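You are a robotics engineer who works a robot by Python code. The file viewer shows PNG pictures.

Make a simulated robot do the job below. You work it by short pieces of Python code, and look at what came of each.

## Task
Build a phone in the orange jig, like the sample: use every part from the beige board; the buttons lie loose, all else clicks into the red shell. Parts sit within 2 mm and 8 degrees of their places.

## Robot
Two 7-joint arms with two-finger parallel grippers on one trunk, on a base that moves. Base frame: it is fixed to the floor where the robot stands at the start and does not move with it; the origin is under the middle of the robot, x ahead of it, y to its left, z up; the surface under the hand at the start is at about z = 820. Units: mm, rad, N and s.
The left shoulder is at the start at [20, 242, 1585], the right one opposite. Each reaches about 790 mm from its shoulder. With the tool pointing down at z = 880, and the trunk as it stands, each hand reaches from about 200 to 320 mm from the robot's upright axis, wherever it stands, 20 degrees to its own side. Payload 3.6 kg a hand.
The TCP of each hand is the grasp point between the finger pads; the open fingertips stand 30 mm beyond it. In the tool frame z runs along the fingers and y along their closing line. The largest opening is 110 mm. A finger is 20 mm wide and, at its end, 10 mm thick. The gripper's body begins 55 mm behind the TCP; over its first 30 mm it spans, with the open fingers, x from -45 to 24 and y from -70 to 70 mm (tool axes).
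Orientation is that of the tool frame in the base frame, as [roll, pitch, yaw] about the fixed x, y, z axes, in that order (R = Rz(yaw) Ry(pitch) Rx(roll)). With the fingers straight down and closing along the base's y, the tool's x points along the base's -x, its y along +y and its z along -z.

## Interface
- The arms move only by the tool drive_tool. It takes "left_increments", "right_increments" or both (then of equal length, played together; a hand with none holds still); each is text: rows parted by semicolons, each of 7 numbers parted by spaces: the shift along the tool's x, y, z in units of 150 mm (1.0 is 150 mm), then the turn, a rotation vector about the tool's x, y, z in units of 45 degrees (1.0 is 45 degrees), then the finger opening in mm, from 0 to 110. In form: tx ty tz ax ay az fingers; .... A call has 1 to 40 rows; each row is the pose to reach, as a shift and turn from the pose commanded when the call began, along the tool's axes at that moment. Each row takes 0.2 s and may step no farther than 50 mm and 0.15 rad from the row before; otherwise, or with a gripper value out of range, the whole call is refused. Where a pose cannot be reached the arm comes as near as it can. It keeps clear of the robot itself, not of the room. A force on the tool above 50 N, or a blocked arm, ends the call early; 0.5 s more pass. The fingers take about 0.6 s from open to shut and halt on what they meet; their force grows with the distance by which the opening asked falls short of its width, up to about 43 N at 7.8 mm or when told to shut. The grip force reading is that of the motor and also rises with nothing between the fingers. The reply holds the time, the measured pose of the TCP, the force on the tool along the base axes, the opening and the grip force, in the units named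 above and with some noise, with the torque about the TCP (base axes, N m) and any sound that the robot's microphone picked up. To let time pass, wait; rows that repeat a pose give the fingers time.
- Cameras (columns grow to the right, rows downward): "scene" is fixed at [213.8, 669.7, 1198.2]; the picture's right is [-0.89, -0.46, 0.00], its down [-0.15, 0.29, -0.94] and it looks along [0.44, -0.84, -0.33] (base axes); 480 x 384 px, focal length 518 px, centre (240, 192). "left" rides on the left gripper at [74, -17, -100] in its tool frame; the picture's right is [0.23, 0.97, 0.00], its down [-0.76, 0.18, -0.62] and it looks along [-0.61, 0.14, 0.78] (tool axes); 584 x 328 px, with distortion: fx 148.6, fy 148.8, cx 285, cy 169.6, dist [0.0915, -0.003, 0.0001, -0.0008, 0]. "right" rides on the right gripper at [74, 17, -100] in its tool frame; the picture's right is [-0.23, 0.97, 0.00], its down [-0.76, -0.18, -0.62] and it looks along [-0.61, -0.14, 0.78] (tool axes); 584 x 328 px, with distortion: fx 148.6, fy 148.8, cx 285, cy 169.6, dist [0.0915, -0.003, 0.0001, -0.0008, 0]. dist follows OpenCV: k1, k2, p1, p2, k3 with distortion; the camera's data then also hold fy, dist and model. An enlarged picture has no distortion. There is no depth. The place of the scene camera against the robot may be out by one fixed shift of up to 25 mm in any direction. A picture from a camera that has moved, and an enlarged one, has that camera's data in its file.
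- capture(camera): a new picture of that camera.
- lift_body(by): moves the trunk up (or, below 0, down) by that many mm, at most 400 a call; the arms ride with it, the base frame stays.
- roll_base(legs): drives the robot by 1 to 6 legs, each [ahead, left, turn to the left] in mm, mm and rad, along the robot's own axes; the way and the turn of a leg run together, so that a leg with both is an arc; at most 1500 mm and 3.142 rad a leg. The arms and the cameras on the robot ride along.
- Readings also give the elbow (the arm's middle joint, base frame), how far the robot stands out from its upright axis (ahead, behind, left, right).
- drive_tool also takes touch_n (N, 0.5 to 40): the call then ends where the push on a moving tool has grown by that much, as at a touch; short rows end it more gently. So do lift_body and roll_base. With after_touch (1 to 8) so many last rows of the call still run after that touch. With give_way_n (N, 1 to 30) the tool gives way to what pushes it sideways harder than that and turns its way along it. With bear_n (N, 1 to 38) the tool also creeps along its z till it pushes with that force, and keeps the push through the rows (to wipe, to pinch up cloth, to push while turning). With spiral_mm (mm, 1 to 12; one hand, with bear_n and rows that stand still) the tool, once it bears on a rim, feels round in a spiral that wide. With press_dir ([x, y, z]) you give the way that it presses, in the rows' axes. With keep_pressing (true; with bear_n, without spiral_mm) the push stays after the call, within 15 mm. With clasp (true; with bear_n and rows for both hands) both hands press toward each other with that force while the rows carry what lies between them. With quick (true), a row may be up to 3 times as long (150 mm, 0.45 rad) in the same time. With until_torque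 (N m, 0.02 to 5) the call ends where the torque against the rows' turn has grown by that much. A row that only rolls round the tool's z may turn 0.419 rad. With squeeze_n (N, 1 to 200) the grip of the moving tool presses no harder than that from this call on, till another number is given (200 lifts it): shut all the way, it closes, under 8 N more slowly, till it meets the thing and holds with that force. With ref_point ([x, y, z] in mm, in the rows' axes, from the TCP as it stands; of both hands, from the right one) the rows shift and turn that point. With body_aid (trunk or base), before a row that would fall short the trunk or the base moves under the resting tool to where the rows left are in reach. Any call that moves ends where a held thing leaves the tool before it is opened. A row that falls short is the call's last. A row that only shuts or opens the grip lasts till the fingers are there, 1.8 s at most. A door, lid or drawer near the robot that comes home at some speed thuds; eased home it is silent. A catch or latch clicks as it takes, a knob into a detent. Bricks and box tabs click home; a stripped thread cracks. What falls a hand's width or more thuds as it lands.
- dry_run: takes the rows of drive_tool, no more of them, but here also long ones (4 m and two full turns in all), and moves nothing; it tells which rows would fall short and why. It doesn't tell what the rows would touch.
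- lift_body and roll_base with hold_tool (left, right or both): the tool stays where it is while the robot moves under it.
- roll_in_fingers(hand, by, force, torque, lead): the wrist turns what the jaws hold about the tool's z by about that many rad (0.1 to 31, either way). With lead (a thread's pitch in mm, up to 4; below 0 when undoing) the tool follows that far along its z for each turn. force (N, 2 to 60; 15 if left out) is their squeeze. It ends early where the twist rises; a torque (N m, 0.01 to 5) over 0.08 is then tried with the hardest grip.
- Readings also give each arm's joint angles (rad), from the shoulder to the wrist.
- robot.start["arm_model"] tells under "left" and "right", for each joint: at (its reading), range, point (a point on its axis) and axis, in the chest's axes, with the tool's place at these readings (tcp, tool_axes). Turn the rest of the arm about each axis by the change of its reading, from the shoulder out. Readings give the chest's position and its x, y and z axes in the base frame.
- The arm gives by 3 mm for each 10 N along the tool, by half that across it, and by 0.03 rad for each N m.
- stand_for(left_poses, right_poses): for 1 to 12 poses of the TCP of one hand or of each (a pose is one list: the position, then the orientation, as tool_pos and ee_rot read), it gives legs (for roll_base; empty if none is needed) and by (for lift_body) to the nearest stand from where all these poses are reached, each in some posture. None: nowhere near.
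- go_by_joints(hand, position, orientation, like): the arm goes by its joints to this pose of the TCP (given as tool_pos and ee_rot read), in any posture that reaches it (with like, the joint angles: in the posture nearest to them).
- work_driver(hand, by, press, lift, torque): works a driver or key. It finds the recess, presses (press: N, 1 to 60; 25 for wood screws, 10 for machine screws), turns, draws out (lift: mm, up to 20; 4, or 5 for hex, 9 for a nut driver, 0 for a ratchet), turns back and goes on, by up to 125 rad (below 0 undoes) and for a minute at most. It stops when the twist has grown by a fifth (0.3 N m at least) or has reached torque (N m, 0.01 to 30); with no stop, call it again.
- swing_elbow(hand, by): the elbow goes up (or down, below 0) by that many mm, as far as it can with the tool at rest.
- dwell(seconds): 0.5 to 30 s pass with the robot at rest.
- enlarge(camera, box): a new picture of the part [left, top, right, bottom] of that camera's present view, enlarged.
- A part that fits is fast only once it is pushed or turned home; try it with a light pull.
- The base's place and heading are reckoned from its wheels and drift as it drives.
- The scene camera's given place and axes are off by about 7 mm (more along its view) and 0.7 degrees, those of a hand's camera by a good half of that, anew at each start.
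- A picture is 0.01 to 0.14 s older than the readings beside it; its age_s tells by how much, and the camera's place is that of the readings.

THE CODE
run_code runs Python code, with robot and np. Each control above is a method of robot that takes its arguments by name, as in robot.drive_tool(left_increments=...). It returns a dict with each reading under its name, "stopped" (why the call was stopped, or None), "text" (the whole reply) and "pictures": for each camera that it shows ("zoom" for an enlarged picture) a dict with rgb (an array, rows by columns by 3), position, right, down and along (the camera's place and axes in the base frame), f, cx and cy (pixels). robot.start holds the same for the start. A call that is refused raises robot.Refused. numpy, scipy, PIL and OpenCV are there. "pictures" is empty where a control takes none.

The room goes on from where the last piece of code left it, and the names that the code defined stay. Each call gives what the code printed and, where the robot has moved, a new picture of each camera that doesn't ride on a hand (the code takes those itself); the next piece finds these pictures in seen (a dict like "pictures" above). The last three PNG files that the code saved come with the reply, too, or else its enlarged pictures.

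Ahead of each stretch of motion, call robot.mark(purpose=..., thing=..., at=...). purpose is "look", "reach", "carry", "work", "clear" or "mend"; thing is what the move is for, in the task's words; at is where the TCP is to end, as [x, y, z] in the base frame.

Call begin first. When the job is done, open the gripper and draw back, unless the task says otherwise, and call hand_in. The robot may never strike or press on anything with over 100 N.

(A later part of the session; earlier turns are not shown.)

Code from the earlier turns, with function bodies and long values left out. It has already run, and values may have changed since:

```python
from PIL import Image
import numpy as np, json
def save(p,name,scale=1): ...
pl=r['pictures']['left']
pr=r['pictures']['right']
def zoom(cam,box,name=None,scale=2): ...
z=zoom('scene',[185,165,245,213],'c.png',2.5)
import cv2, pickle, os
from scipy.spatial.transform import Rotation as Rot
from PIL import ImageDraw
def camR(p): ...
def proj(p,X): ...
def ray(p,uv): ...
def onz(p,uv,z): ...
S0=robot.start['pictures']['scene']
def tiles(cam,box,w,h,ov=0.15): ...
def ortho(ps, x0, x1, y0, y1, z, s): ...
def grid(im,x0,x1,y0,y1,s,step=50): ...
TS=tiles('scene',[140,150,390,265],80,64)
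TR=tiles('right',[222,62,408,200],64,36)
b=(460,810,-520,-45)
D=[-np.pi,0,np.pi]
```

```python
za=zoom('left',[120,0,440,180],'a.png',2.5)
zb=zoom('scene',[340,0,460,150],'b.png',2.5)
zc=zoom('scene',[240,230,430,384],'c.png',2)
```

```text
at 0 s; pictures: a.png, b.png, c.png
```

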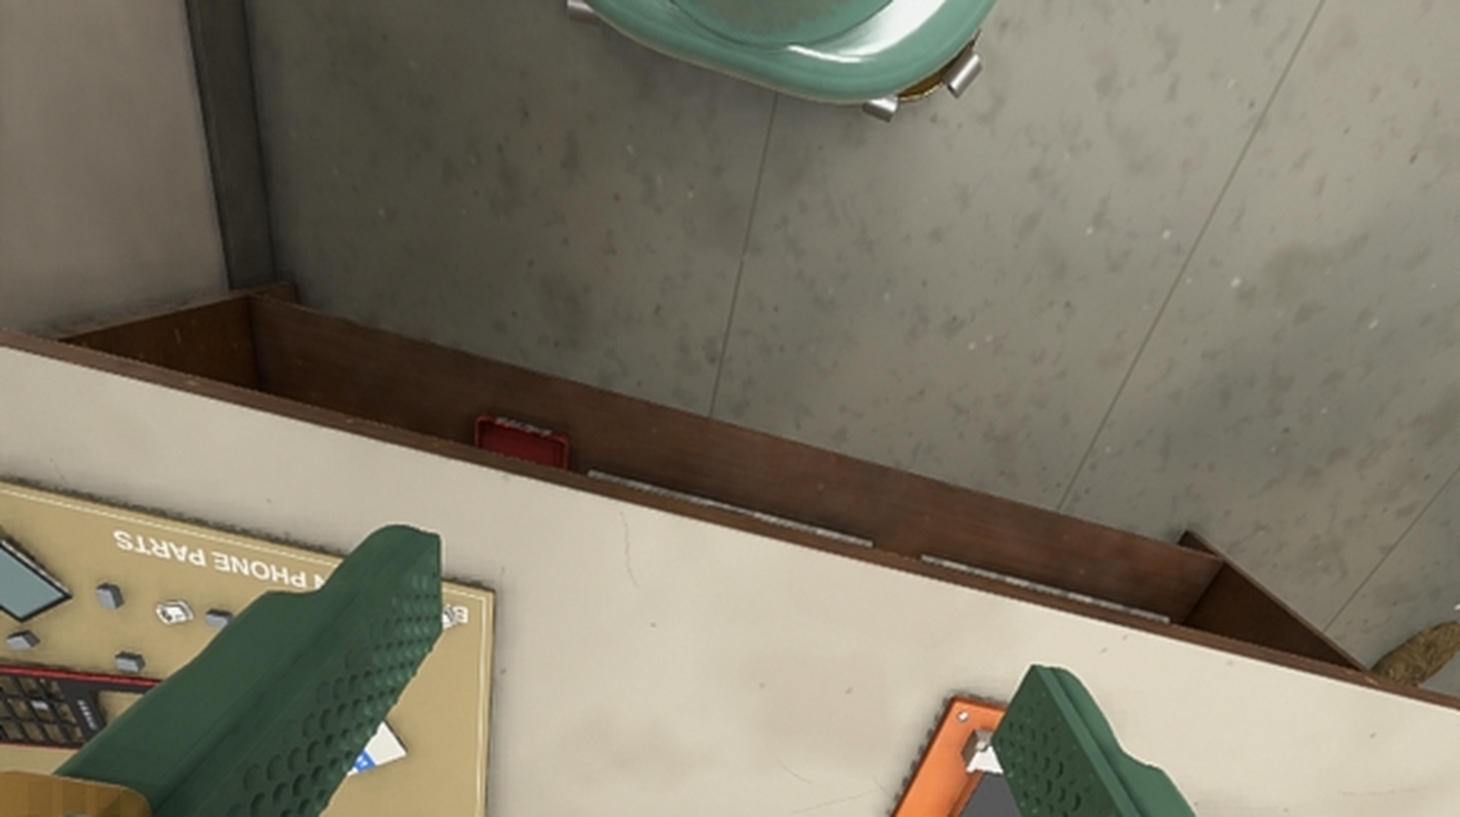

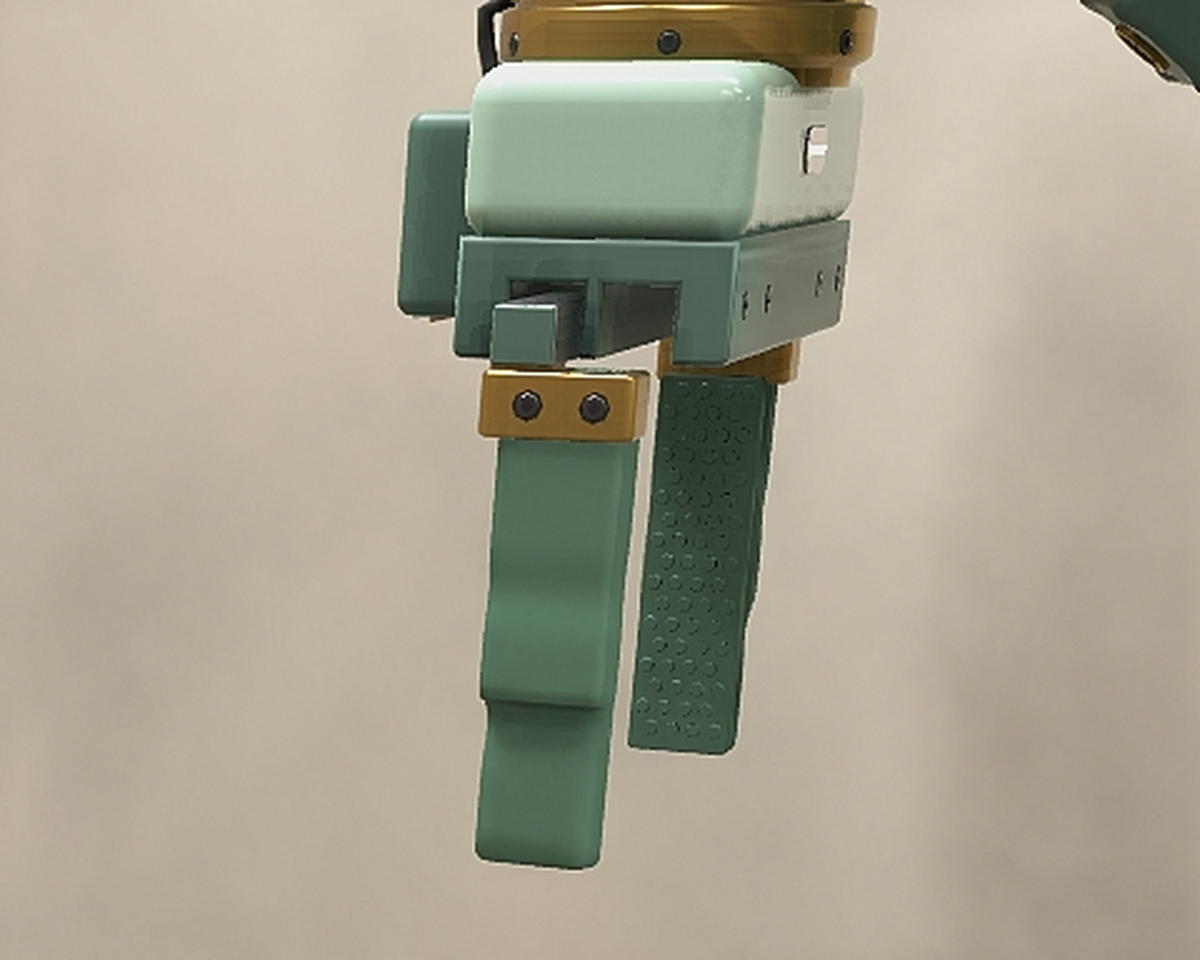

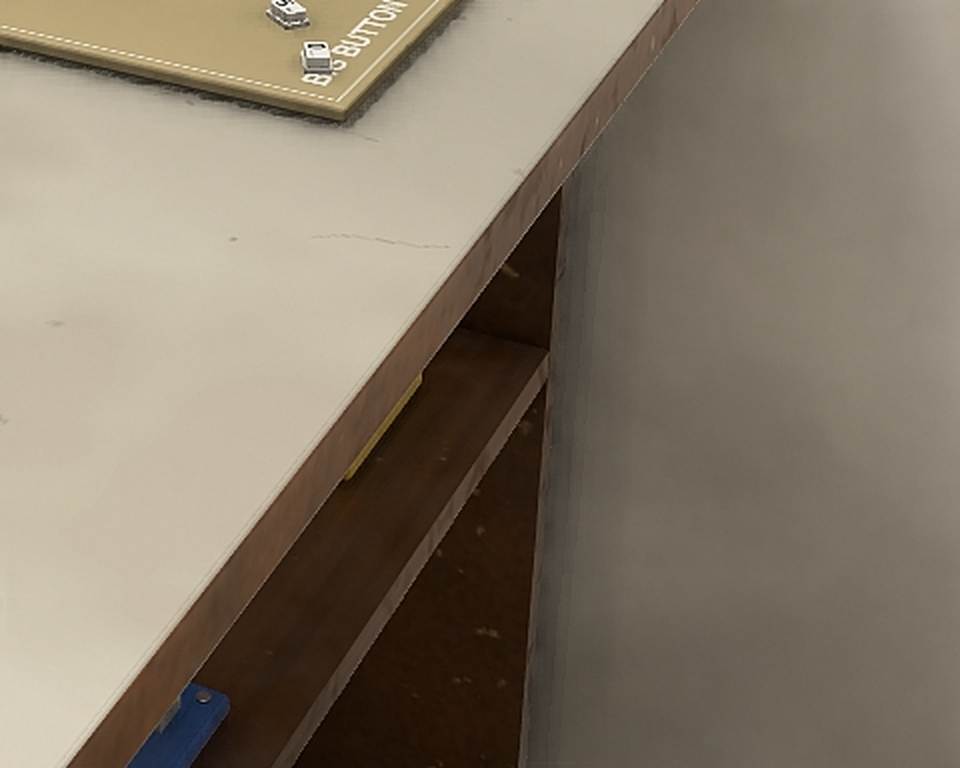

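```python
print('cab foot',onz(za,np.array([[293,283],[1186,532]])/2.5,0))
print('shelf',onz(za,np.array([[250,295],[1222,560]])/2.5,80))
for z in (100,200,300): print('base',z,onz(za,np.array([[575,15],[700,65],[800,100],[885,118],[975,85]])/2.5,z))
print('table edge',onz(za,np.array([[0,345],[1400,700]])/2.5,820))
print('wall foot',onz(za,np.array([[270,280],[245,0]])/2.5,0))
for pts in ([[570,255,870]],[[770,-470,860]],[[490,-80,860]],[[770,-80,860]],[[760,-240,860],[570,255,870]],[[760,-460,860],[570,255,870]]):
    print(pts,'R',robot.stand_for(right_poses=[p+D for p in pts])['text'].replace('\n',' '),'| L',robot.stand_for(left_poses=[p+D for p in pts])['text'].replace('\n',' '))
```

```text
cab foot [[ 521.7  -548.59    0.  ]
 [ 553.6   849.58    0.  ]]
shelf [[ 531.5  -565.9    80.  ]
 [ 562.34  878.09   80.  ]]
base 100 [[ 180.83 -174.7   100.  ]
 [ 188.61  -38.83  100.  ]
 [ 191.19   74.91  100.  ]
 [ 183.98  172.2   100.  ]
 [ 135.53  259.58  100.  ]]
base 200 [[ 189.04 -155.77  200.  ]
 [ 196.11  -32.21  200.  ]
 [ 198.46   71.23  200.  ]
 [ 191.9   159.71  200.  ]
 [ 147.84  239.17  200.  ]]
base 300 [[ 197.24 -136.84  300.  ]
 [ 203.61  -25.58  300.  ]
 [ 205.72   67.56  300.  ]
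 [ 199.82  147.22  300.  ]
 [ 160.14  218.76  300.  ]]
table edge [[ 406.98 -285.78  820.  ]
 [ 426.    486.53  820.  ]]
wall foot [[ 525.19 -578.76    0.  ]
 [ 246.04 -561.84    0.  ]]
[[570, 255, 870]] R legs: [[150.0, 150.0, 0.0]] by: -500.0 | L legs: [] by: -500.0
[[770, -470, 860]] R legs: [[225.0, -75.0, 0.0]] by: -500.0 | L legs: [[150.0, -150.0, 0.0], [0.0, 0.0, -1.047]] by: -600.0
[[490, -80, 860]] R legs: [] by: -400.0 | L legs: [] by: -600.0
[[770, -80, 860]] R legs: [[150.0, 75.0, 0.0]] by: -600.0 | L legs: [[225.0, -150.0, 0.0]] by: -500.0
[[760, -240, 860], [570, 255, 870]] R legs: [[225.0, 75.0, 0.0]] by: -500.0 | L legs: [[225.0, -225.0, 0.0], [0.0, 0.0, -0.262]] by: -400.0
[[760, -460, 860], [570, 255, 870]] R legs: [[225.0, 0.0, 0.0], [0.0, 0.0, 0.524]] by: -400.0 | L legs: [[150.0, -150.0, 0.0], [0.0, 0.0, -1.047]] by: -500.0
at 0 s; pictures: scene
```

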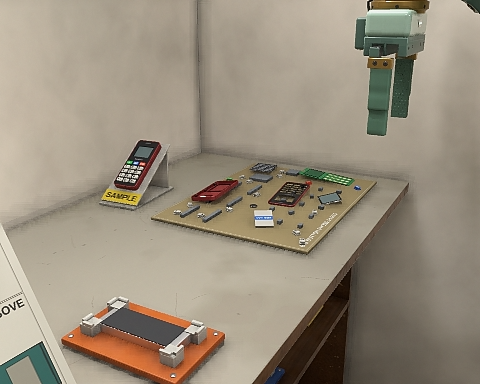

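```python
TR2=tiles('right',[190,60,584,230],128,72)
b=(380,1000,-600,420)
grid(ortho(TR2,*b,822,1.4),*b,1.4).save('a.png')
z=zoom('right',[240,120,280,195],None); 
za=zoom('right',[236,118,300,154],None); zb=zoom('right',[244,148,308,184],None)
Image.fromarray(np.vstack([zoom('right',[280,104,316,130])['rgb'],zoom('right',[254,168,290,192])['rgb']])).resize((1168,1310),Image.LANCZOS).save('b.png')
A=zoom('scene',[246,156,286,188])['rgb'];B=zoom('scene',[310,186,350,218])['rgb'];C=zoom('scene',[296,160,336,192])['rgb'];E=zoom('scene',[242,198,282,230])['rgb']
Image.fromarray(np.vstack([np.hstack([A,B]),np.hstack([C,E])])).resize((1440,1152),Image.LANCZOS).save('c.png')
```

```text
at 0 s; pictures: a.png, b.png, c.png
```

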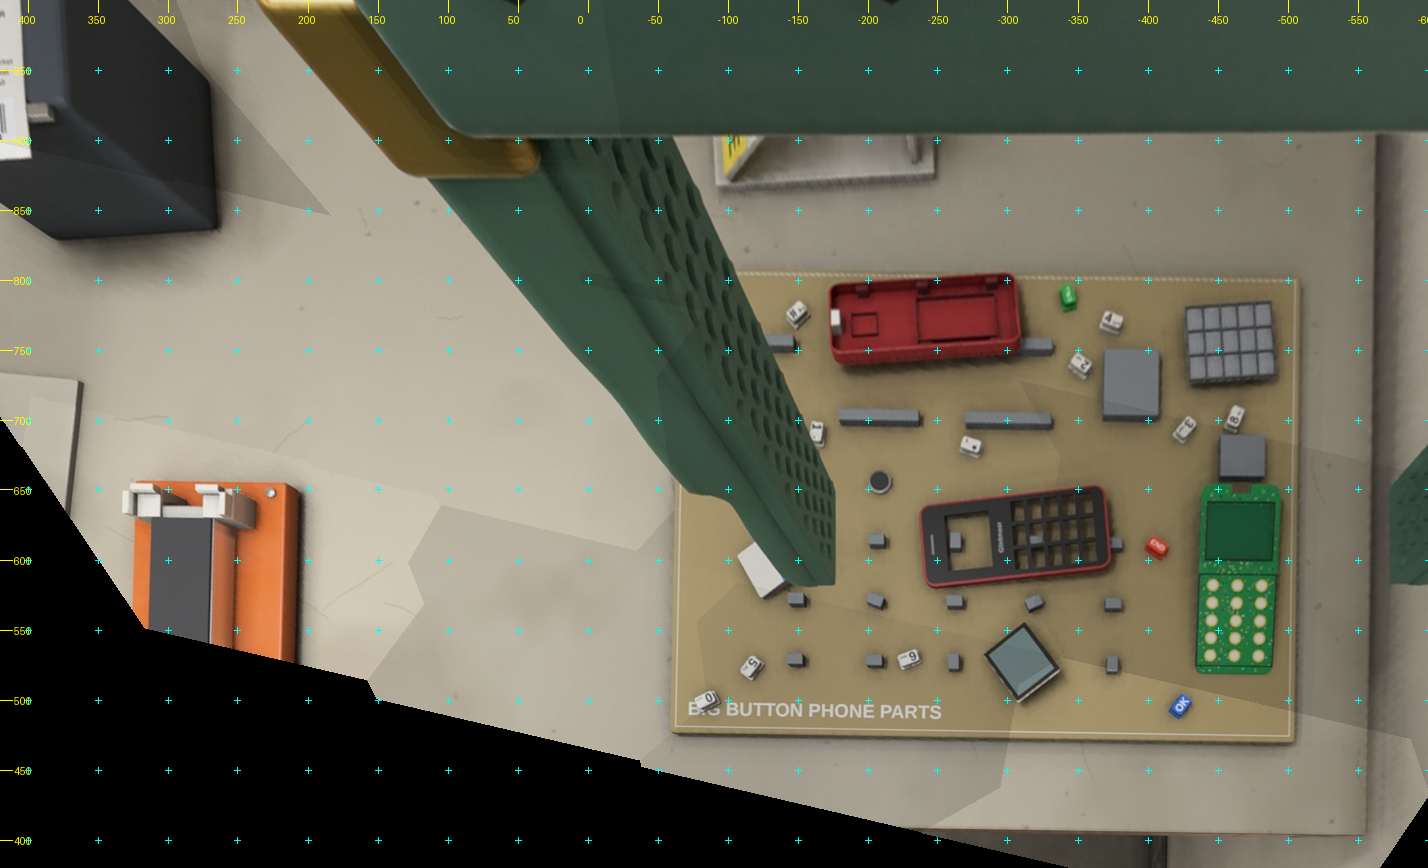

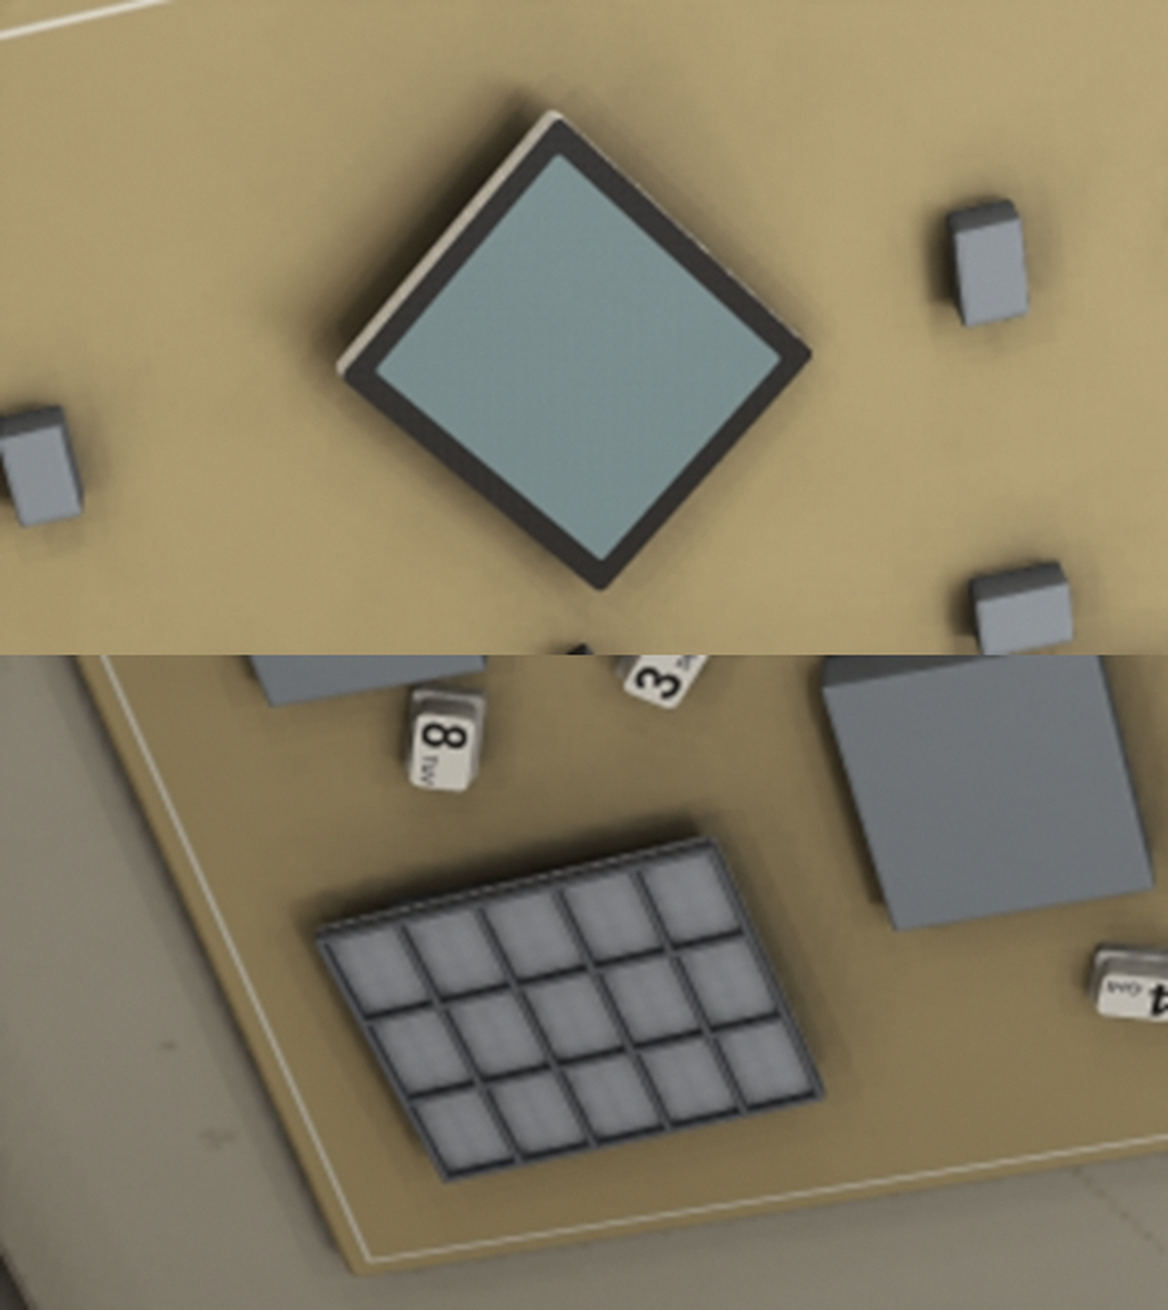

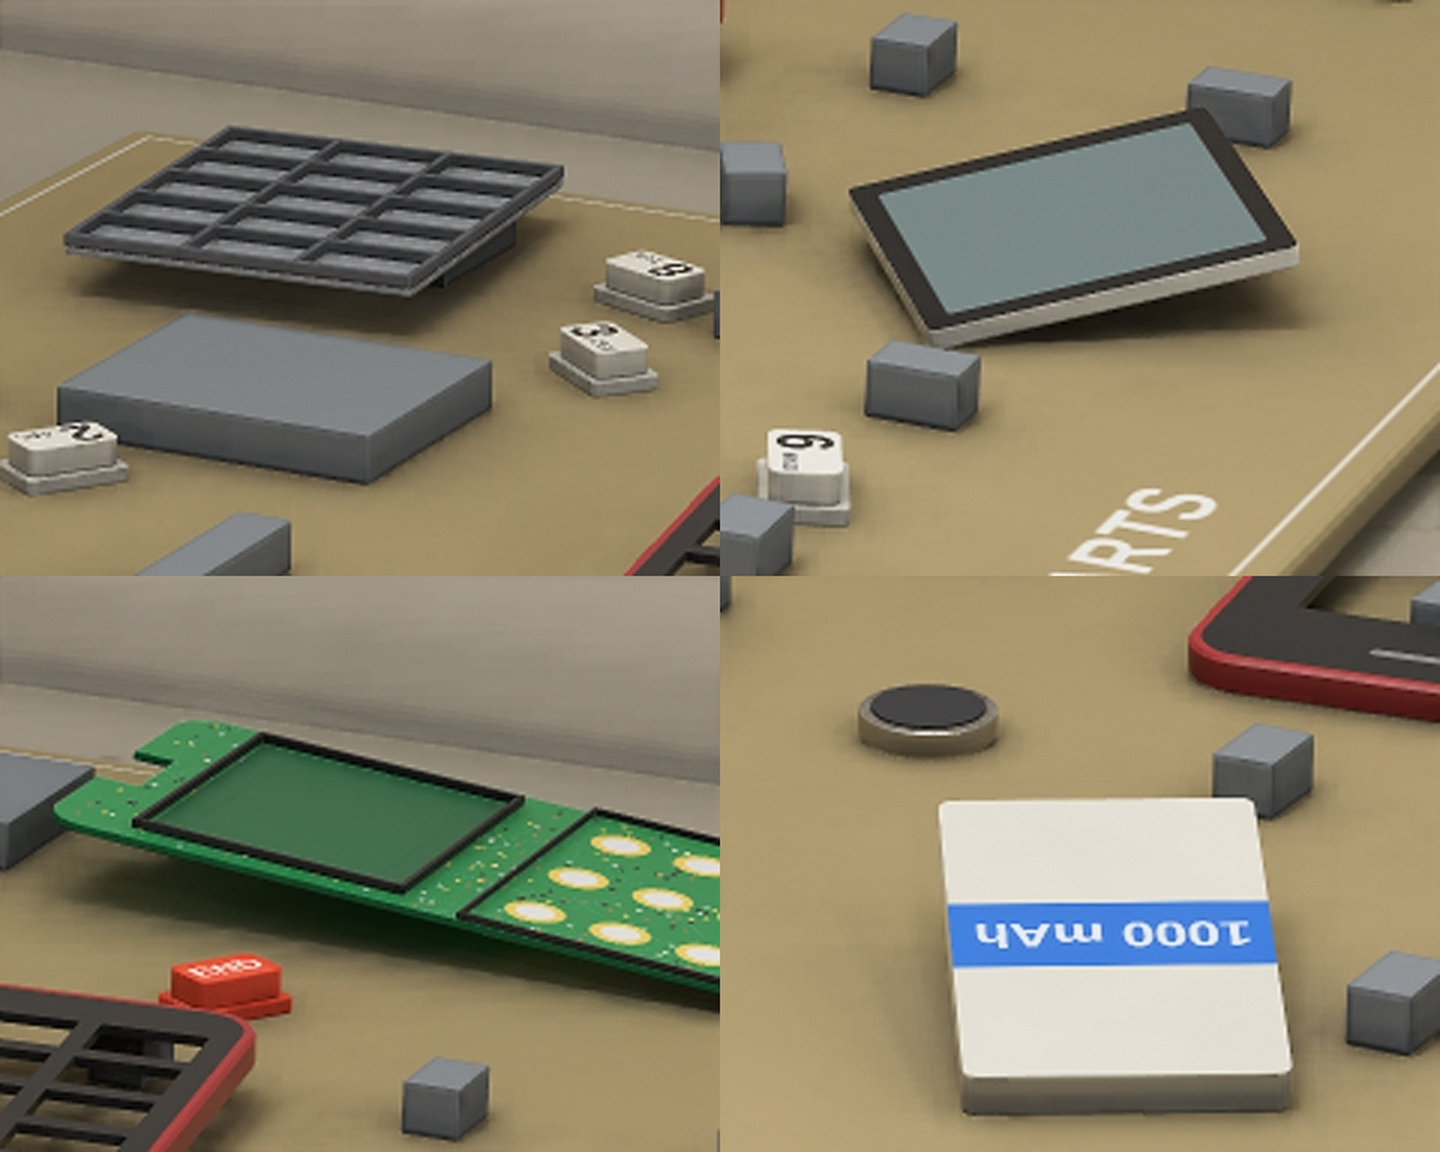

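```python
AM=robot.start['arm_model']
def fk(hand,q,pts=False):
    m=AM[hand]; R=np.eye(3); t=np.zeros(3); P=[];A=[]
    for i in range(7):
        a=np.array(m['axis'][i],float); a/=np.linalg.norm(a); p=np.array(m['point'][i],float)
        P.append(R@p+t); A.append(R@a)
        Ri=Rot.from_rotvec(a*(q[i]-m['at'][i])).as_matrix()
        t=R@(p-Ri@p)+t; R=R@Ri
    T=np.array(m['tool_axes']).T
    pos=R@np.array(m['tcp'])+t; Rt=R@T
    return (pos,Rt,np.array(P),np.array(A)) if pts else (pos,Rt)
def ik(hand,pos,R,q0,it=80):
    q=np.array(q0,float); lo,hi=np.array(AM[hand]['range']).T
    for _ in range(it):
        p,Rt,P,A=fk(hand,q,True)
        e=np.r_[(pos-p)/300,Rot.from_matrix(R@Rt.T).as_rotvec()]
        if np.linalg.norm(e)<1e-3: return q,True
        J=np.vstack([np.cross(A,p-P).T/300,A.T])
        dq=J.T@np.linalg.solve(J@J.T+1e-3*np.eye(6),e)
        dq*=min(1,0.3/np.abs(dq).max())
        q=np.clip(q+dq,lo+.05,hi-.05)
    return q,False
def Rz(a): return Rot.from_euler('z',a).as_matrix()
def Rdown(yaw):  # yaw = direction of tool x (camera side) in base frame
    return Rz(yaw)@np.diag([1,-1,-1.])
qR=robot.start['right_joint angles']
tg={'jig':[570,255,880],'jigN':[535,255,880],'shell':[765,-240,870],'mat':[750,-455,870],'pcb':[580,-460,870],'ok':[495,-420,865],'0':[495,-90,865],'7':[760,-100,865]}
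def evalstand(bx,by,th,cz,verbose=True):
    C=np.array([bx,by,cz]); Rb=Rz(th); out=[]
    for k,t in tg.items():
        pos=Rb.T@(np.array(t)-C); R=Rb.T@Rdown(np.pi)
        q=np.array(qR); p0,R0=fk('right',q)
        for s in np.linspace(0,1,6)[1:]:
            q,ok=ik('right',p0+(pos-p0)*s,R,q)
        P=fk('right',q,True)[2]; E=Rb@P[3]+C
        d=np.linalg.norm(P[5]-P[1])
        if verbose: print('  ',k,ok,'d %.0f'%d,q,'elbow',E.round())
    return
for st in [(225,0,.52,1185),(200,-50,.52,1235),(200,0,.7,1235)]:
    print(st); evalstand(*st)
```

```text
(225, 0, 0.52, 1185)
   jig False d 512 [ 0.6  -0.35 -0.44  1.31  1.86  2.75  2.95] elbow [463.  -5. 962.]
   jigN False d 438 [ 0.41 -0.35  0.01  1.71  0.22  2.81  2.05] elbow [434. -35. 929.]
   shell True d 424 [ 0.66 -0.08  0.95  1.78  1.24  2.81  1.26] elbow [539. -97. 948.]
   mat True d 481 [0.52 0.42 1.18 1.49 1.54 2.79 1.06] elbow [ 564. -260.  954.]
   pcb True d 362 [0.69 0.22 1.69 2.05 1.17 2.71 0.36] elbow [ 574. -191.  954.]
   ok True d 288 [0.72 0.12 1.89 2.34 1.17 2.71 0.07] elbow [ 564. -160.  949.]
   0 False d 256 [-0.06 -0.35  0.25  2.46  0.78  2.81  1.32] elbow [ 322. -107.  889.]
   7 True d 431 [ 0.59 -0.25  0.64  1.75  1.29  2.81  1.65] elbow [497. -52. 944.]
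(200, -50, 0.52, 1235)
   jig False d 566 [ 0.73 -0.35 -0.1   0.89  2.02  2.2   2.95] elbow [ 469.  -47. 1036.]
   jigN False d 554 [ 0.63 -0.35 -0.23  1.01  1.99  2.3   2.95] elbow [ 449.  -55. 1017.]
   shell True d 463 [0.43 0.11 0.56 1.59 1.86 2.68 1.91] elbow [ 492. -217.  965.]
   mat True d 493 [0.31 0.44 0.9  1.42 2.14 2.54 1.67] elbow [ 500. -333.  981.]
   pcb True d 366 [0.41 0.02 1.48 2.03 1.43 2.81 0.72] elbow [ 465. -218.  951.]
   ok True d 294 [ 0.39 -0.2   1.65  2.32  1.47  2.81  0.56] elbow [ 421. -162.  946.]
   0 False d 288 [-0.26 -0.35 -0.06  2.34  1.48  2.81  2.17] elbow [ 242. -179.  945.]
   7 True d 484 [ 0.55 -0.14  0.44  1.48  1.83  2.47  2.26] elbow [ 481. -132.  983.]
(200, 0, 0.7, 1235)
   jig False d 499 [ 0.48 -0.35 -0.14  1.39  1.84  2.5   2.95] elbow [421.  16. 990.]
   jigN False d 486 [ 0.41 -0.35 -0.24  1.46  1.8   2.58  2.95] elbow [405.   6. 980.]
   shell False d 437 [0.15 0.33 0.77 1.72 2.02 2.81 1.83] elbow [ 497. -221.  953.]
   mat True d 505 [0.11 0.56 1.28 1.35 2.22 2.48 1.57] elbow [ 520. -294.  988.]
   pcb True d 397 [-0.42  0.23  1.41  1.9   2.52  2.68  1.54] elbow [ 344. -324.  962.]
   ok True d 330 [-0.5  -0.06  1.47  2.18  2.57  2.66  1.52] elbow [ 264. -274.  959.]
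   0 False d 256 [-0.43 -0.35  0.24  2.46  1.74  2.73  2.19] elbow [ 231. -158.  955.]
   7 True d 435 [0.36 0.04 0.61 1.72 1.75 2.76 1.96] elbow [ 490. -111.  952.]
at 0 s; pictures: none, as the robot has not moved
```

```python
def unit(v): v=np.asarray(v,float); return v/np.linalg.norm(v,axis=-1,keepdims=True)
def rv(a,th): return Rot.from_rotvec(np.asarray(th)[...,None]*a).as_matrix()
def sp1(a,u,v):
    up=u-(u@a)[...,None]*a; vp=v-(v@a)[...,None]*a
    return np.arctan2(np.cross(up,vp)@a,(up*vp).sum(-1))
def three(a1,a2,a3,R):
    # R = rot(a1,t1) rot(a2,t2) rot(a3,t3); two branches
    v=R@a3; c=a1@a2; u=a3
    al=(c*(a2@u)-(v@a1))/(c*c-1); be=(c*(v@a1)-(a2@u))/(c*c-1)
    n=np.cross(a1,a2); g2=(1-al**2-be**2-2*al*be*c)/(n@n)
    out=[]
    for s in(1,-1):
        g=s*np.sqrt(np.maximum(g2,0)); z=al[:,None]*a1+be[:,None]*a2+g[:,None]*n
        t2=sp1(a2,np.broadcast_to(u,z.shape),z); t1=sp1(a1,z,v)
        R3=np.swapaxes(rv(a1,t1)@rv(a2,t2),1,2)@R
        w=unit(np.cross(a3,a2)); t3=sp1(a3,np.broadcast_to(w,z.shape),R3@w)
        t=np.stack([t1,t2,t3],1); t[g2<0]=np.nan; out.append(t)
    return out
def wrap(a): return (a+np.pi)%(2*np.pi)-np.pi
def allik(hand,pos,R,n=48):
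    m=AM[hand]; P=np.array(m['point']); A=unit(m['axis']); at=np.array(m['at']); lo,hi=np.array(m['range']).T
    T0=unit(m['tool_axes']).T; S=P[1]; W0=P[5]
    W=pos+R@T0.T@(W0-np.array(m['tcp'])); d=np.linalg.norm(W-S)
    q4=np.linspace(.3,hi[3],60); Ws=rv(A[3],q4-at[3])@(W0-P[3])+P[3]; ds=np.linalg.norm(Ws-S,axis=1)
    if d>ds.max() or d<ds.min(): return np.zeros((0,7)),np.zeros((0,3))
    j4=np.interp(d,ds[::-1],q4[::-1]); R4=rv(A[3],j4-at[3]); w=R4@(W0-P[3])+P[3]-S
    u=unit(W-S); ax=np.cross(unit(w),u); R0=rv(unit(ax),np.arctan2(np.linalg.norm(ax),unit(w)@u))
    Rs=rv(u,np.linspace(-np.pi,np.pi,n,endpoint=False))@R0
    Rw=np.swapaxes(Rs@R4,1,2)@R@T0.T
    Q=[];E=[]
    for s in three(A[0],A[1],A[2],Rs):
        for ww in three(A[4],A[5],A[6],Rw):
            q=wrap(np.c_[s,np.full(n,j4-at[3]),ww]+at); Q.append(q); E.append(Rs@(P[3]-S)+S)
    Q=np.vstack(Q);E=np.vstack(E); ok=np.all((Q>lo)&(Q<hi),1)
    return Q[ok],E[ok]
lo,hi=np.array(AM['right']['range']).T
def margin(st,t,R,det=False,j7=True):
    bx,by,th,cz=st; C=np.array([bx,by,cz]); Rb=Rz(th)
    Q,E=allik('right',Rb.T@(np.array(t)-C),Rb.T@R)
    if len(Q)==0: return (-1,None,None) if det else -1
    E=E@Rb.T+C
    M=np.minimum(Q-lo,hi-Q); M[:,3]=np.minimum(hi[3]-Q[:,3],Q[:,3]-.45)
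    if not j7: M[:,6]=9
    mm=M.min(1); mm[Q[:,5]<0]=-1; mm=np.minimum(mm,(E[:,1]+470)/200); mm=np.minimum(mm,(E[:,2]-920)/200)
    i=mm.argmax()
    return (mm[i],Q[i],E[i]) if det else mm[i]
import time,itertools
T=[[600,255,880],[535,255,880],[560,255,940],[765,-240,870],[750,-455,870],[750,-455,930],[580,-460,870],[495,-420,865],[495,-90,865],[495,-90,930],[525,-230,865],[760,-100,865]]
t0=time.time(); res=[]
for st in itertools.product((150,190,225),(-100,-50,0,50),(.35,.52,.7,.87,1.05),(1185,1235,1285,1335)):
    mm=9
    for t in T:
        mm=min(mm,margin(st,t,Rdown(np.pi),j7=False))
        if mm<0: break
    res.append((mm,st))
res.sort(reverse=True); print(time.time()-t0)
for r in res[:25]: print('%.2f'%r[0],r[1])
```

```text
4.023408651351929
0.17 (150, 0, 0.7, 1335)
0.16 (225, 50, 0.35, 1335)
0.14 (150, -50, 0.87, 1335)
0.14 (190, 50, 0.52, 1335)
0.13 (225, 0, 0.52, 1335)
0.12 (190, 50, 0.35, 1285)
0.12 (150, -100, 1.05, 1335)
0.11 (225, -100, 0.87, 1335)
0.11 (150, 0, 0.52, 1285)
0.11 (225, -50, 0.7, 1335)
0.10 (190, 0, 0.52, 1335)
0.10 (150, -50, 0.7, 1285)
0.09 (190, 0, 0.7, 1335)
0.09 (150, 0, 0.87, 1335)
0.08 (150, 50, 0.35, 1185)
0.08 (190, 0, 0.35, 1235)
0.07 (150, 0, 0.52, 1235)
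0.07 (190, -50, 0.87, 1335)
0.07 (190, 0, 0.52, 1285)
0.07 (225, 50, 0.52, 1335)
0.06 (190, -100, 1.05, 1335)
0.06 (225, 0, 0.35, 1285)
0.06 (150, -50, 1.05, 1335)
0.05 (190, 50, 0.7, 1335)
0.04 (150, 0, 0.7, 1285)
at 0 s; pictures: none, as the robot has not moved
```

```python
res=[]
for st in itertools.product((130,160,190,220),(-50,0,25,50,75,100),(.2,.35,.5,.6,.7,.8),(1300,1330,1360,1390)):
    mm=9
    for t in T:
        mm=min(mm,margin(st,t,Rdown(np.pi),j7=False))
        if mm<0.05: break
    res.append((mm,st))
res.sort(reverse=True)
for r in res[:20]: print('%.2f'%r[0],r[1])
for st in (res[0][1],(190,50,.52,1335)):
    print(st)
    for t in T:
        m,q,e=margin(st,t,Rdown(np.pi),True,False); print(t,'%.2f'%m,q,e)
```

```text
0.19 (190, 25, 0.6, 1360)
0.19 (220, 25, 0.5, 1360)
0.19 (160, 0, 0.7, 1360)
0.18 (160, 0, 0.8, 1360)
0.17 (160, 0, 0.6, 1330)
0.17 (190, 0, 0.6, 1360)
0.17 (220, 0, 0.6, 1360)
0.16 (220, 50, 0.5, 1360)
0.16 (190, 25, 0.5, 1330)
0.16 (190, -50, 0.8, 1360)
0.16 (160, 25, 0.5, 1300)
0.16 (220, 50, 0.35, 1330)
0.15 (190, 0, 0.7, 1360)
0.15 (220, 25, 0.6, 1390)
0.15 (220, 25, 0.8, 1390)
0.15 (190, 0, 0.7, 1390)
0.15 (160, -50, 0.8, 1330)
0.15 (220, 50, 0.7, 1390)
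0.15 (190, 25, 0.7, 1360)
0.14 (220, 25, 0.7, 1390)
(190, 25, 0.6, 1360)
[600, 255, 880] 0.40 [ 1.19  0.   -2.04  0.85 -1.89  1.14 -1.91] [ 563.63   17.65 1231.6 ]
[535, 255, 880] 0.45 [ 1.07  0.05 -1.81  1.08 -2.3   1.32 -1.74] [ 559.76   -0.45 1203.82]
[560, 255, 940] 0.53 [ 1.21  0.13 -1.82  1.22 -2.23  1.41 -1.75] [ 589.5    -9.35 1244.12]
[765, -240, 870] 0.69 [ 0.94  1.2  -1.79  1.23 -1.75  0.86 -2.73] [ 591.25 -332.51 1272.22]
[750, -455, 870] 0.24 [ 0.82  1.24 -2.13  0.69 -0.65  0.81  2.49] [ 570.65 -355.67 1264.32]
[750, -455, 930] 0.54 [0.41 0.56 1.32 0.99 2.22 1.98 1.72] [ 536.45 -260.11 1133.88]
[580, -460, 870] 0.65 [0.43 0.25 1.89 1.47 2.04 1.9  1.21] [ 496.12 -184.38 1087.91]
[495, -420, 865] 0.48 [0.47 0.08 2.08 1.76 2.07 1.92 0.97] [ 476.05 -132.12 1078.48]
[495, -90, 865] 0.29 [-0.48 -0.11  0.16  2.1   2.47  1.98  2.9 ] [ 229.83 -205.02 1070.82]
[495, -90, 930] 0.19 [-0.48  0.12  0.03  2.32  2.42  2.32  2.95] [ 267.44 -262.51 1072.6 ]
[525, -230, 865] 0.19 [-0.38 -0.21  0.76  2.05  2.59  2.01  2.31] [ 240.15 -179.36 1064.5 ]
[760, -100, 865] 0.78 [ 0.9   0.96 -1.59  1.25 -2.08  1.08 -2.46] [ 608.8  -269.98 1233.96]
(190, 50, 0.52, 1335)
[600, 255, 880] 0.47 [ 1.08  0.07 -1.68  0.99 -2.33  1.42 -2.01] [ 562.34   -8.08 1184.64]
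[535, 255, 880] 0.47 [ 1.12  0.07 -1.82  1.21 -2.32  1.38 -1.74] [ 565.29   -5.98 1191.43]
[560, 255, 940] 0.53 [ 1.26  0.13 -1.82  1.32 -2.23  1.46 -1.77] [ 590.12  -13.73 1233.23]
[765, -240, 870] 0.71 [ 1.07  1.17 -1.85  1.22 -1.74  0.94 -2.82] [ 572.86 -328.16 1257.72]
[750, -455, 870] 0.16 [ 0.97  1.19 -2.23  0.61 -0.73  0.93  2.44] [ 555.53 -343.64 1243.2 ]
[750, -455, 930] 0.46 [0.4  0.64 1.08 0.91 2.38 2.03 1.8 ] [ 521.11 -277.9  1125.12]
[580, -460, 870] 0.69 [0.53 0.29 1.84 1.46 1.93 1.93 1.15] [ 506.68 -180.72 1080.37]
[495, -420, 865] 0.53 [0.57 0.13 2.04 1.78 1.94 1.95 0.88] [ 494.31 -131.   1070.98]
[495, -90, 865] 0.34 [-0.46  0.01  0.11  2.17  2.47  2.12  2.85] [ 232.35 -211.09 1042.82]
[495, -90, 930] 0.14 [-0.44  0.26 -0.    2.37  2.42  2.47  2.89] [ 278.61 -268.81 1049.34]
[525, -230, 865] 0.30 [-0.38 -0.1   0.69  2.09  2.56  2.15  2.26] [ 239.49 -186.05 1036.51]
[760, -100, 865] 0.78 [ 0.98  0.94 -1.61  1.27 -2.09  1.15 -2.54] [ 592.85 -269.25 1219.92]
at 0 s; pictures: none, as the robot has not moved
```

```python
st=(190,25,.6,1340)
def fam(st,t,R,n=36):
    bx,by,th,cz=st; C=np.array([bx,by,cz]); Rb=Rz(th)
    Q,E=allik('right',Rb.T@(np.array(t)-C),Rb.T@R,n); E=E@Rb.T+C
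    return Q,E
for t in ([560,255,880],[765,-240,870],[750,-455,870],[495,-420,865],[495,-90,900],[525,-230,865]):
    Q,E=fam(st,t,Rdown(np.pi),24); print(t)
    for q,e in zip(Q,E):
        if q[1]<1.5: print('    ',q,e.round())
```

```text
3  -0.98 -1.19 -0.66] [ 609.  -54. 1218.]
     [ 1.33  0.2   2.31  1.3  -1.23 -1.   -0.76] [ 628.  -71. 1251.]
     [ 1.44  0.32  2.49  1.3  -1.49 -0.8  -0.81] [ 643.  -96. 1279.]
     [ 1.38  1.17 -2.38  1.3  -1.49  0.7  -2.69] [ 611. -318. 1293.]
     [ 1.01  1.24 -1.82  1.3  -1.78  0.89 -2.71] [ 590. -342. 1267.]
     [ 0.54  1.23 -1.16  1.3  -2.03  1.09 -2.78] [ 566. -356. 1236.]
     [ 0.22  1.14 -0.65  1.3  -2.27  1.28 -2.89] [ 543. -360. 1202.]
     [0.15 0.41 0.51 1.3  2.75 2.02 2.5 ] [ 476. -240. 1067.]
     [0.24 0.29 0.69 1.3  2.51 2.06 2.31] [ 478. -199. 1060.]
     [0.35 0.18 0.88 1.3  2.3  2.04 2.16] [ 487. -159. 1062.]
     [0.48 0.09 1.08 1.3  2.11 1.98 2.03] [ 501. -122. 1073.]
     [0.62 0.04 1.28 1.3  1.96 1.87 1.94] [ 520.  -90. 1092.]
     [0.77 0.01 1.49 1.3  1.84 1.73 1.88] [ 541.  -66. 1118.]
     [0.92 0.01 1.7  1.3  1.72 1.57 1.84] [ 564.  -51. 1149.]
     [1.07 0.05 1.91 1.3  1.61 1.39 1.82] [ 588.  -47. 1183.]
     [1.21 0.11 2.11 1.3  1.5  1.2  1.82] [ 609.  -54. 1218.]
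     [1.33 0.2  2.31 1.3  1.38 1.   1.85] [ 628.  -71. 1251.]
     [1.44 0.32 2.49 1.3  1.23 0.8  1.91] [ 643.  -96. 1279.]
[750, -455, 870]
     [ 0.98  1.32 -2.25  0.81  2.83 -0.78 -0.18] [ 570. -366. 1269.]
     [ 0.58  1.35 -1.62  0.81  2.52 -0.87 -0.03] [ 554. -380. 1259.]
     [ 0.16  1.32 -0.97  0.81  2.25 -0.97  0.08] [ 537. -390. 1245.]
     [-0.07  1.25 -0.5   0.81  2.03 -1.1   0.16] [ 521. -394. 1227.]
     [-0.17  1.16 -0.17  0.81  1.83 -1.23  0.21] [ 508. -394. 1207.]
     [-0.18  1.06  0.08  0.81  1.64 -1.36  0.23] [ 498. -387. 1186.]
     [-0.14  0.96  0.29  0.81  1.47 -1.48  0.22] [ 492. -376. 1166.]
     [-0.08  0.87  0.49  0.81  1.29 -1.59  0.2 ] [ 490. -361. 1147.]
     [ 0.    0.78  0.67  0.81  1.1  -1.68  0.16] [ 493. -343. 1132.]
     [ 0.09  0.71  0.85  0.81  0.91 -1.75  0.09] [ 500. -323. 1121.]
     [ 0.2   0.65  1.03  0.81  0.7  -1.78  0.  ] [ 511. -302. 1115.]
     [ 0.31  0.61  1.2   0.81  0.47 -1.79 -0.11] [ 524. -282. 1114.]
     [ 0.42  0.58  1.38  0.81  0.23 -1.76 -0.22] [ 540. -265. 1119.]
     [ 0.54  0.57  1.56  0.81 -0.02 -1.7  -0.35] [ 557. -251. 1129.]
     [ 0.66  0.58  1.74  0.81 -0.28 -1.61 -0.47] [ 573. -241. 1143.]
     [ 0.77  0.6   1.91  0.81 -0.55 -1.51 -0.59] [ 589. -237. 1161.]
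     [ 0.89  0.64  2.09  0.81 -0.81 -1.39 -0.68] [ 602. -238. 1181.]
     [ 0.99  0.7   2.27  0.81 -1.08 -1.26 -0.76] [ 612. -244. 1202.]
     [ 1.09  0.77  2.45  0.81 -1.36 -1.13 -0.8 ] [ 618. -255. 1222.]
     [ 0.98  1.32 -2.25  0.81 -0.72  0.78  2.55] [ 570. -366. 1269.]
     [ 0.58  1.35 -1.62  0.81 -1.08  0.87  2.66] [ 554. -380. 1259.]
     [ 0.16  1.32 -0.97  0.81 -1.41  0.97  2.71] [ 537. -390. 1245.]
     [-0.07  1.25 -0.5   0.81 -1.71  1.1   2.71] [ 521. -394. 1227.]
     [-0.17  1.16 -0.17  0.81 -1.99  1.23  2.67] [ 508. -394. 1207.]
     [-0.18  1.06  0.08  0.81 -2.27  1.36  2.6 ] [ 498. -387. 1186.]
     [-0.14  0.96  0.29  0.81 -2.53  1.48  2.51] [ 492. -376. 1166.]
     [-0.08  0.87  0.49  0.81 -2.8   1.59  2.4 ] [ 490. -361. 1147.]
     [0.2  0.65 1.03 0.81 2.73 1.78 2.03] [ 511. -302. 1115.]
     [0.31 0.61 1.2  0.81 2.5  1.79 1.92] [ 524. -282. 1114.]
     [0.42 0.58 1.38 0.81 2.28 1.76 1.83] [ 540. -265. 1119.]
     [0.54 0.57 1.56 0.81 2.08 1.7  1.76] [ 557. -251. 1129.]
     [0.66 0.58 1.74 0.81 1.9  1.61 1.71] [ 573. -241. 1143.]
     [0.77 0.6  1.91 0.81 1.72 1.51 1.68] [ 589. -237. 1161.]
     [0.89 0.64 2.09 0.81 1.54 1.39 1.67] [ 602. -238. 1181.]
     [0.99 0.7  2.27 0.81 1.36 1.26 1.69] [ 612. -244. 1202.]
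     [1.09 0.77 2.45 0.81 1.17 1.13 1.73] [ 618. -255. 1222.]
[495, -420, 865]
     [ 1.93  1.36  2.55  1.83 -0.86 -0.35 -2.92] [ 561. -388. 1335.]
     [-1.1   0.48  0.68  1.83  1.3  -1.31  0.48] [ 244. -425. 1198.]
     [-0.96  0.33  0.79  1.83  1.28 -1.52  0.41] [ 226. -389. 1157.]
     [-0.8   0.2   0.92  1.83  1.24 -1.71  0.33] [ 222. -348. 1118.]
     [-0.63  0.09  1.06  1.83  1.19 -1.89  0.25] [ 231. -304. 1083.]
     [-0.45  0.01  1.22  1.83  1.11 -2.04  0.14] [ 254. -259. 1055.]
     [-0.26 -0.05  1.4   1.83  1.   -2.15 -0.  ] [ 289. -218. 1036.]
     [-0.06 -0.06  1.58  1.83  0.84 -2.21 -0.19] [ 333. -182. 1028.]
     [ 0.14 -0.04  1.76  1.83  0.64 -2.19 -0.41] [ 383. -154. 1030.]
     [ 0.33  0.01  1.93  1.83  0.41 -2.12 -0.67] [ 436. -137. 1042.]
     [ 0.51  0.1   2.09  1.83  0.17 -1.99 -0.94] [ 488. -131. 1065.]
     [ 0.68  0.21  2.24  1.83 -0.06 -1.83 -1.2 ] [ 536. -136. 1095.]
     [ 0.83  0.34  2.36  1.83 -0.27 -1.64 -1.45] [ 577. -153. 1132.]
     [ 0.98  0.49  2.47  1.83 -0.46 -1.44 -1.68] [ 607. -180. 1173.]
     [1.93 1.36 2.55 1.83 2.11 0.35 0.04] [ 561. -388. 1335.]
     [-1.1   0.48  0.68  1.83 -2.57  1.31  2.89] [ 244. -425. 1198.]
     [-0.96  0.33  0.79  1.83 -2.75  1.52  2.67] [ 226. -389. 1157.]
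     [-0.26 -0.05  1.4   1.83  2.64  2.15  1.64] [ 289. -218. 1036.]
     [-0.06 -0.06  1.58  1.83  2.42  2.21  1.39] [ 333. -182. 1028.]
     [ 0.14 -0.04  1.76  1.83  2.24  2.19  1.18] [ 383. -154. 1030.]
     [0.33 0.01 1.93 1.83 2.1  2.12 1.02] [ 436. -137. 1042.]
     [0.51 0.1  2.09 1.83 2.   1.99 0.89] [ 488. -131. 1065.]
     [0.68 0.21 2.24 1.83 1.93 1.83 0.79] [ 536. -136. 1095.]
     [0.83 0.34 2.36 1.83 1.88 1.64 0.71] [ 577. -153. 1132.]
     [0.98 0.49 2.47 1.83 1.85 1.44 0.64] [ 607. -180. 1173.]
[495, -90, 900]
     [ 1.23  1.04 -2.32  2.29  0.95 -1.19  2.54] [ 620. -286. 1262.]
     [ 0.79  1.15 -1.79  2.29  1.03 -1.37  2.38] [ 583. -330. 1227.]
     [ 0.24  1.13 -1.17  2.29  1.08 -1.55  2.24] [ 535. -359. 1189.]
     [-0.14  0.99 -0.71  2.29  1.1  -1.73  2.1 ] [ 480. -372. 1151.]
     [-0.34  0.79 -0.43  2.29  1.1  -1.9   1.97] [ 421. -369. 1117.]
     [-0.44  0.58 -0.24  2.29  1.08 -2.06  1.83] [ 364. -348. 1088.]
     [-0.48  0.35 -0.1   2.29  1.03 -2.18  1.67] [ 311. -312. 1066.]
     [-0.49  0.12  0.03  2.29  0.94 -2.26  1.47] [ 266. -263. 1053.]
     [-0.47 -0.11  0.16  2.29  0.8  -2.28  1.23] [ 232. -204. 1050.]
     [-0.41 -0.33  0.29  2.29  0.63 -2.24  0.96] [ 212. -139. 1056.]
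     [ 1.23  1.04 -2.32  2.29 -2.84  1.19 -1.25] [ 620. -286. 1262.]
     [-0.44  0.58 -0.24  2.29  2.84  2.06 -2.7 ] [ 364. -348. 1088.]
     [-0.49  0.12  0.03  2.29  2.45  2.26  2.99] [ 266. -263. 1053.]
     [-0.47 -0.11  0.16  2.29  2.29  2.28  2.72] [ 232. -204. 1050.]
     [-0.41 -0.33  0.29  2.29  2.17  2.24  2.5 ] [ 212. -139. 1056.]
[525, -230, 865]
     [ 1.15  1.43 -2.41  2.12  0.73 -0.79  2.06] [ 556. -389. 1295.]
     [-0.5   1.41 -0.62  2.12  0.88 -0.94  1.81] [ 506. -422. 1271.]
     [-0.83  1.21 -0.16  2.12  0.97 -1.11  1.62] [ 452. -440. 1241.]
     [-0.86  0.99  0.01  2.12  1.03 -1.29  1.46] [ 398. -441. 1206.]
     [-0.84  0.77  0.14  2.12  1.06 -1.47  1.32] [ 346. -427. 1170.]
     [-0.78  0.55  0.25  2.12  1.07 -1.65  1.19] [ 302. -396. 1135.]
     [-0.71  0.34  0.36  2.12  1.05 -1.81  1.06] [ 267. -353. 1102.]
     [-0.62  0.14  0.48  2.12  1.01 -1.94  0.91] [ 245. -299. 1075.]
     [-0.51 -0.05  0.61  2.12  0.94 -2.05  0.74] [ 236. -239. 1055.]
     [-0.36 -0.22  0.78  2.12  0.83 -2.11  0.55] [ 241. -175. 1044.]
     [-0.19 -0.36  0.97  2.12  0.69 -2.13  0.32] [ 260. -114. 1042.]
     [ 0.96 -0.35  2.2   2.12 -0.15 -1.55 -1.05] [ 492.   40. 1154.]
     [ 1.14 -0.2   2.39  2.12 -0.27 -1.37 -1.32] [ 543.   25. 1191.]
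     [ 1.27 -0.03  2.54  2.12 -0.35 -1.19 -1.59] [ 588.   -5. 1226.]
     [ 1.15  1.43 -2.41  2.12 -2.82  0.79 -1.49] [ 556. -389. 1295.]
     [-0.5   1.41 -0.62  2.12 -2.76  0.94 -1.83] [ 506. -422. 1271.]
     [-0.83  1.21 -0.16  2.12 -2.77  1.11 -2.13] [ 452. -440. 1241.]
     [-0.86  0.99  0.01  2.12 -2.83  1.29 -2.4 ] [ 398. -441. 1206.]
     [-0.51 -0.05  0.61  2.12  2.7   2.05  2.51] [ 236. -239. 1055.]
     [-0.36 -0.22  0.78  2.12  2.52  2.11  2.24] [ 241. -175. 1044.]
     [-0.19 -0.36  0.97  2.12  2.37  2.13  1.99] [ 260. -114. 1042.]
     [ 0.96 -0.35  2.2   2.12  2.08  1.55  1.18] [ 492.   40. 1154.]
     [ 1.14 -0.2   2.39  2.12  2.09  1.37  1.04] [ 543.   25. 1191.]
     [ 1.27 -0.03  2.54  2.12  2.14  1.19  0.89] [ 588.   -5. 1226.]
at 0 s; pictures: none, as the robot has not moved
```

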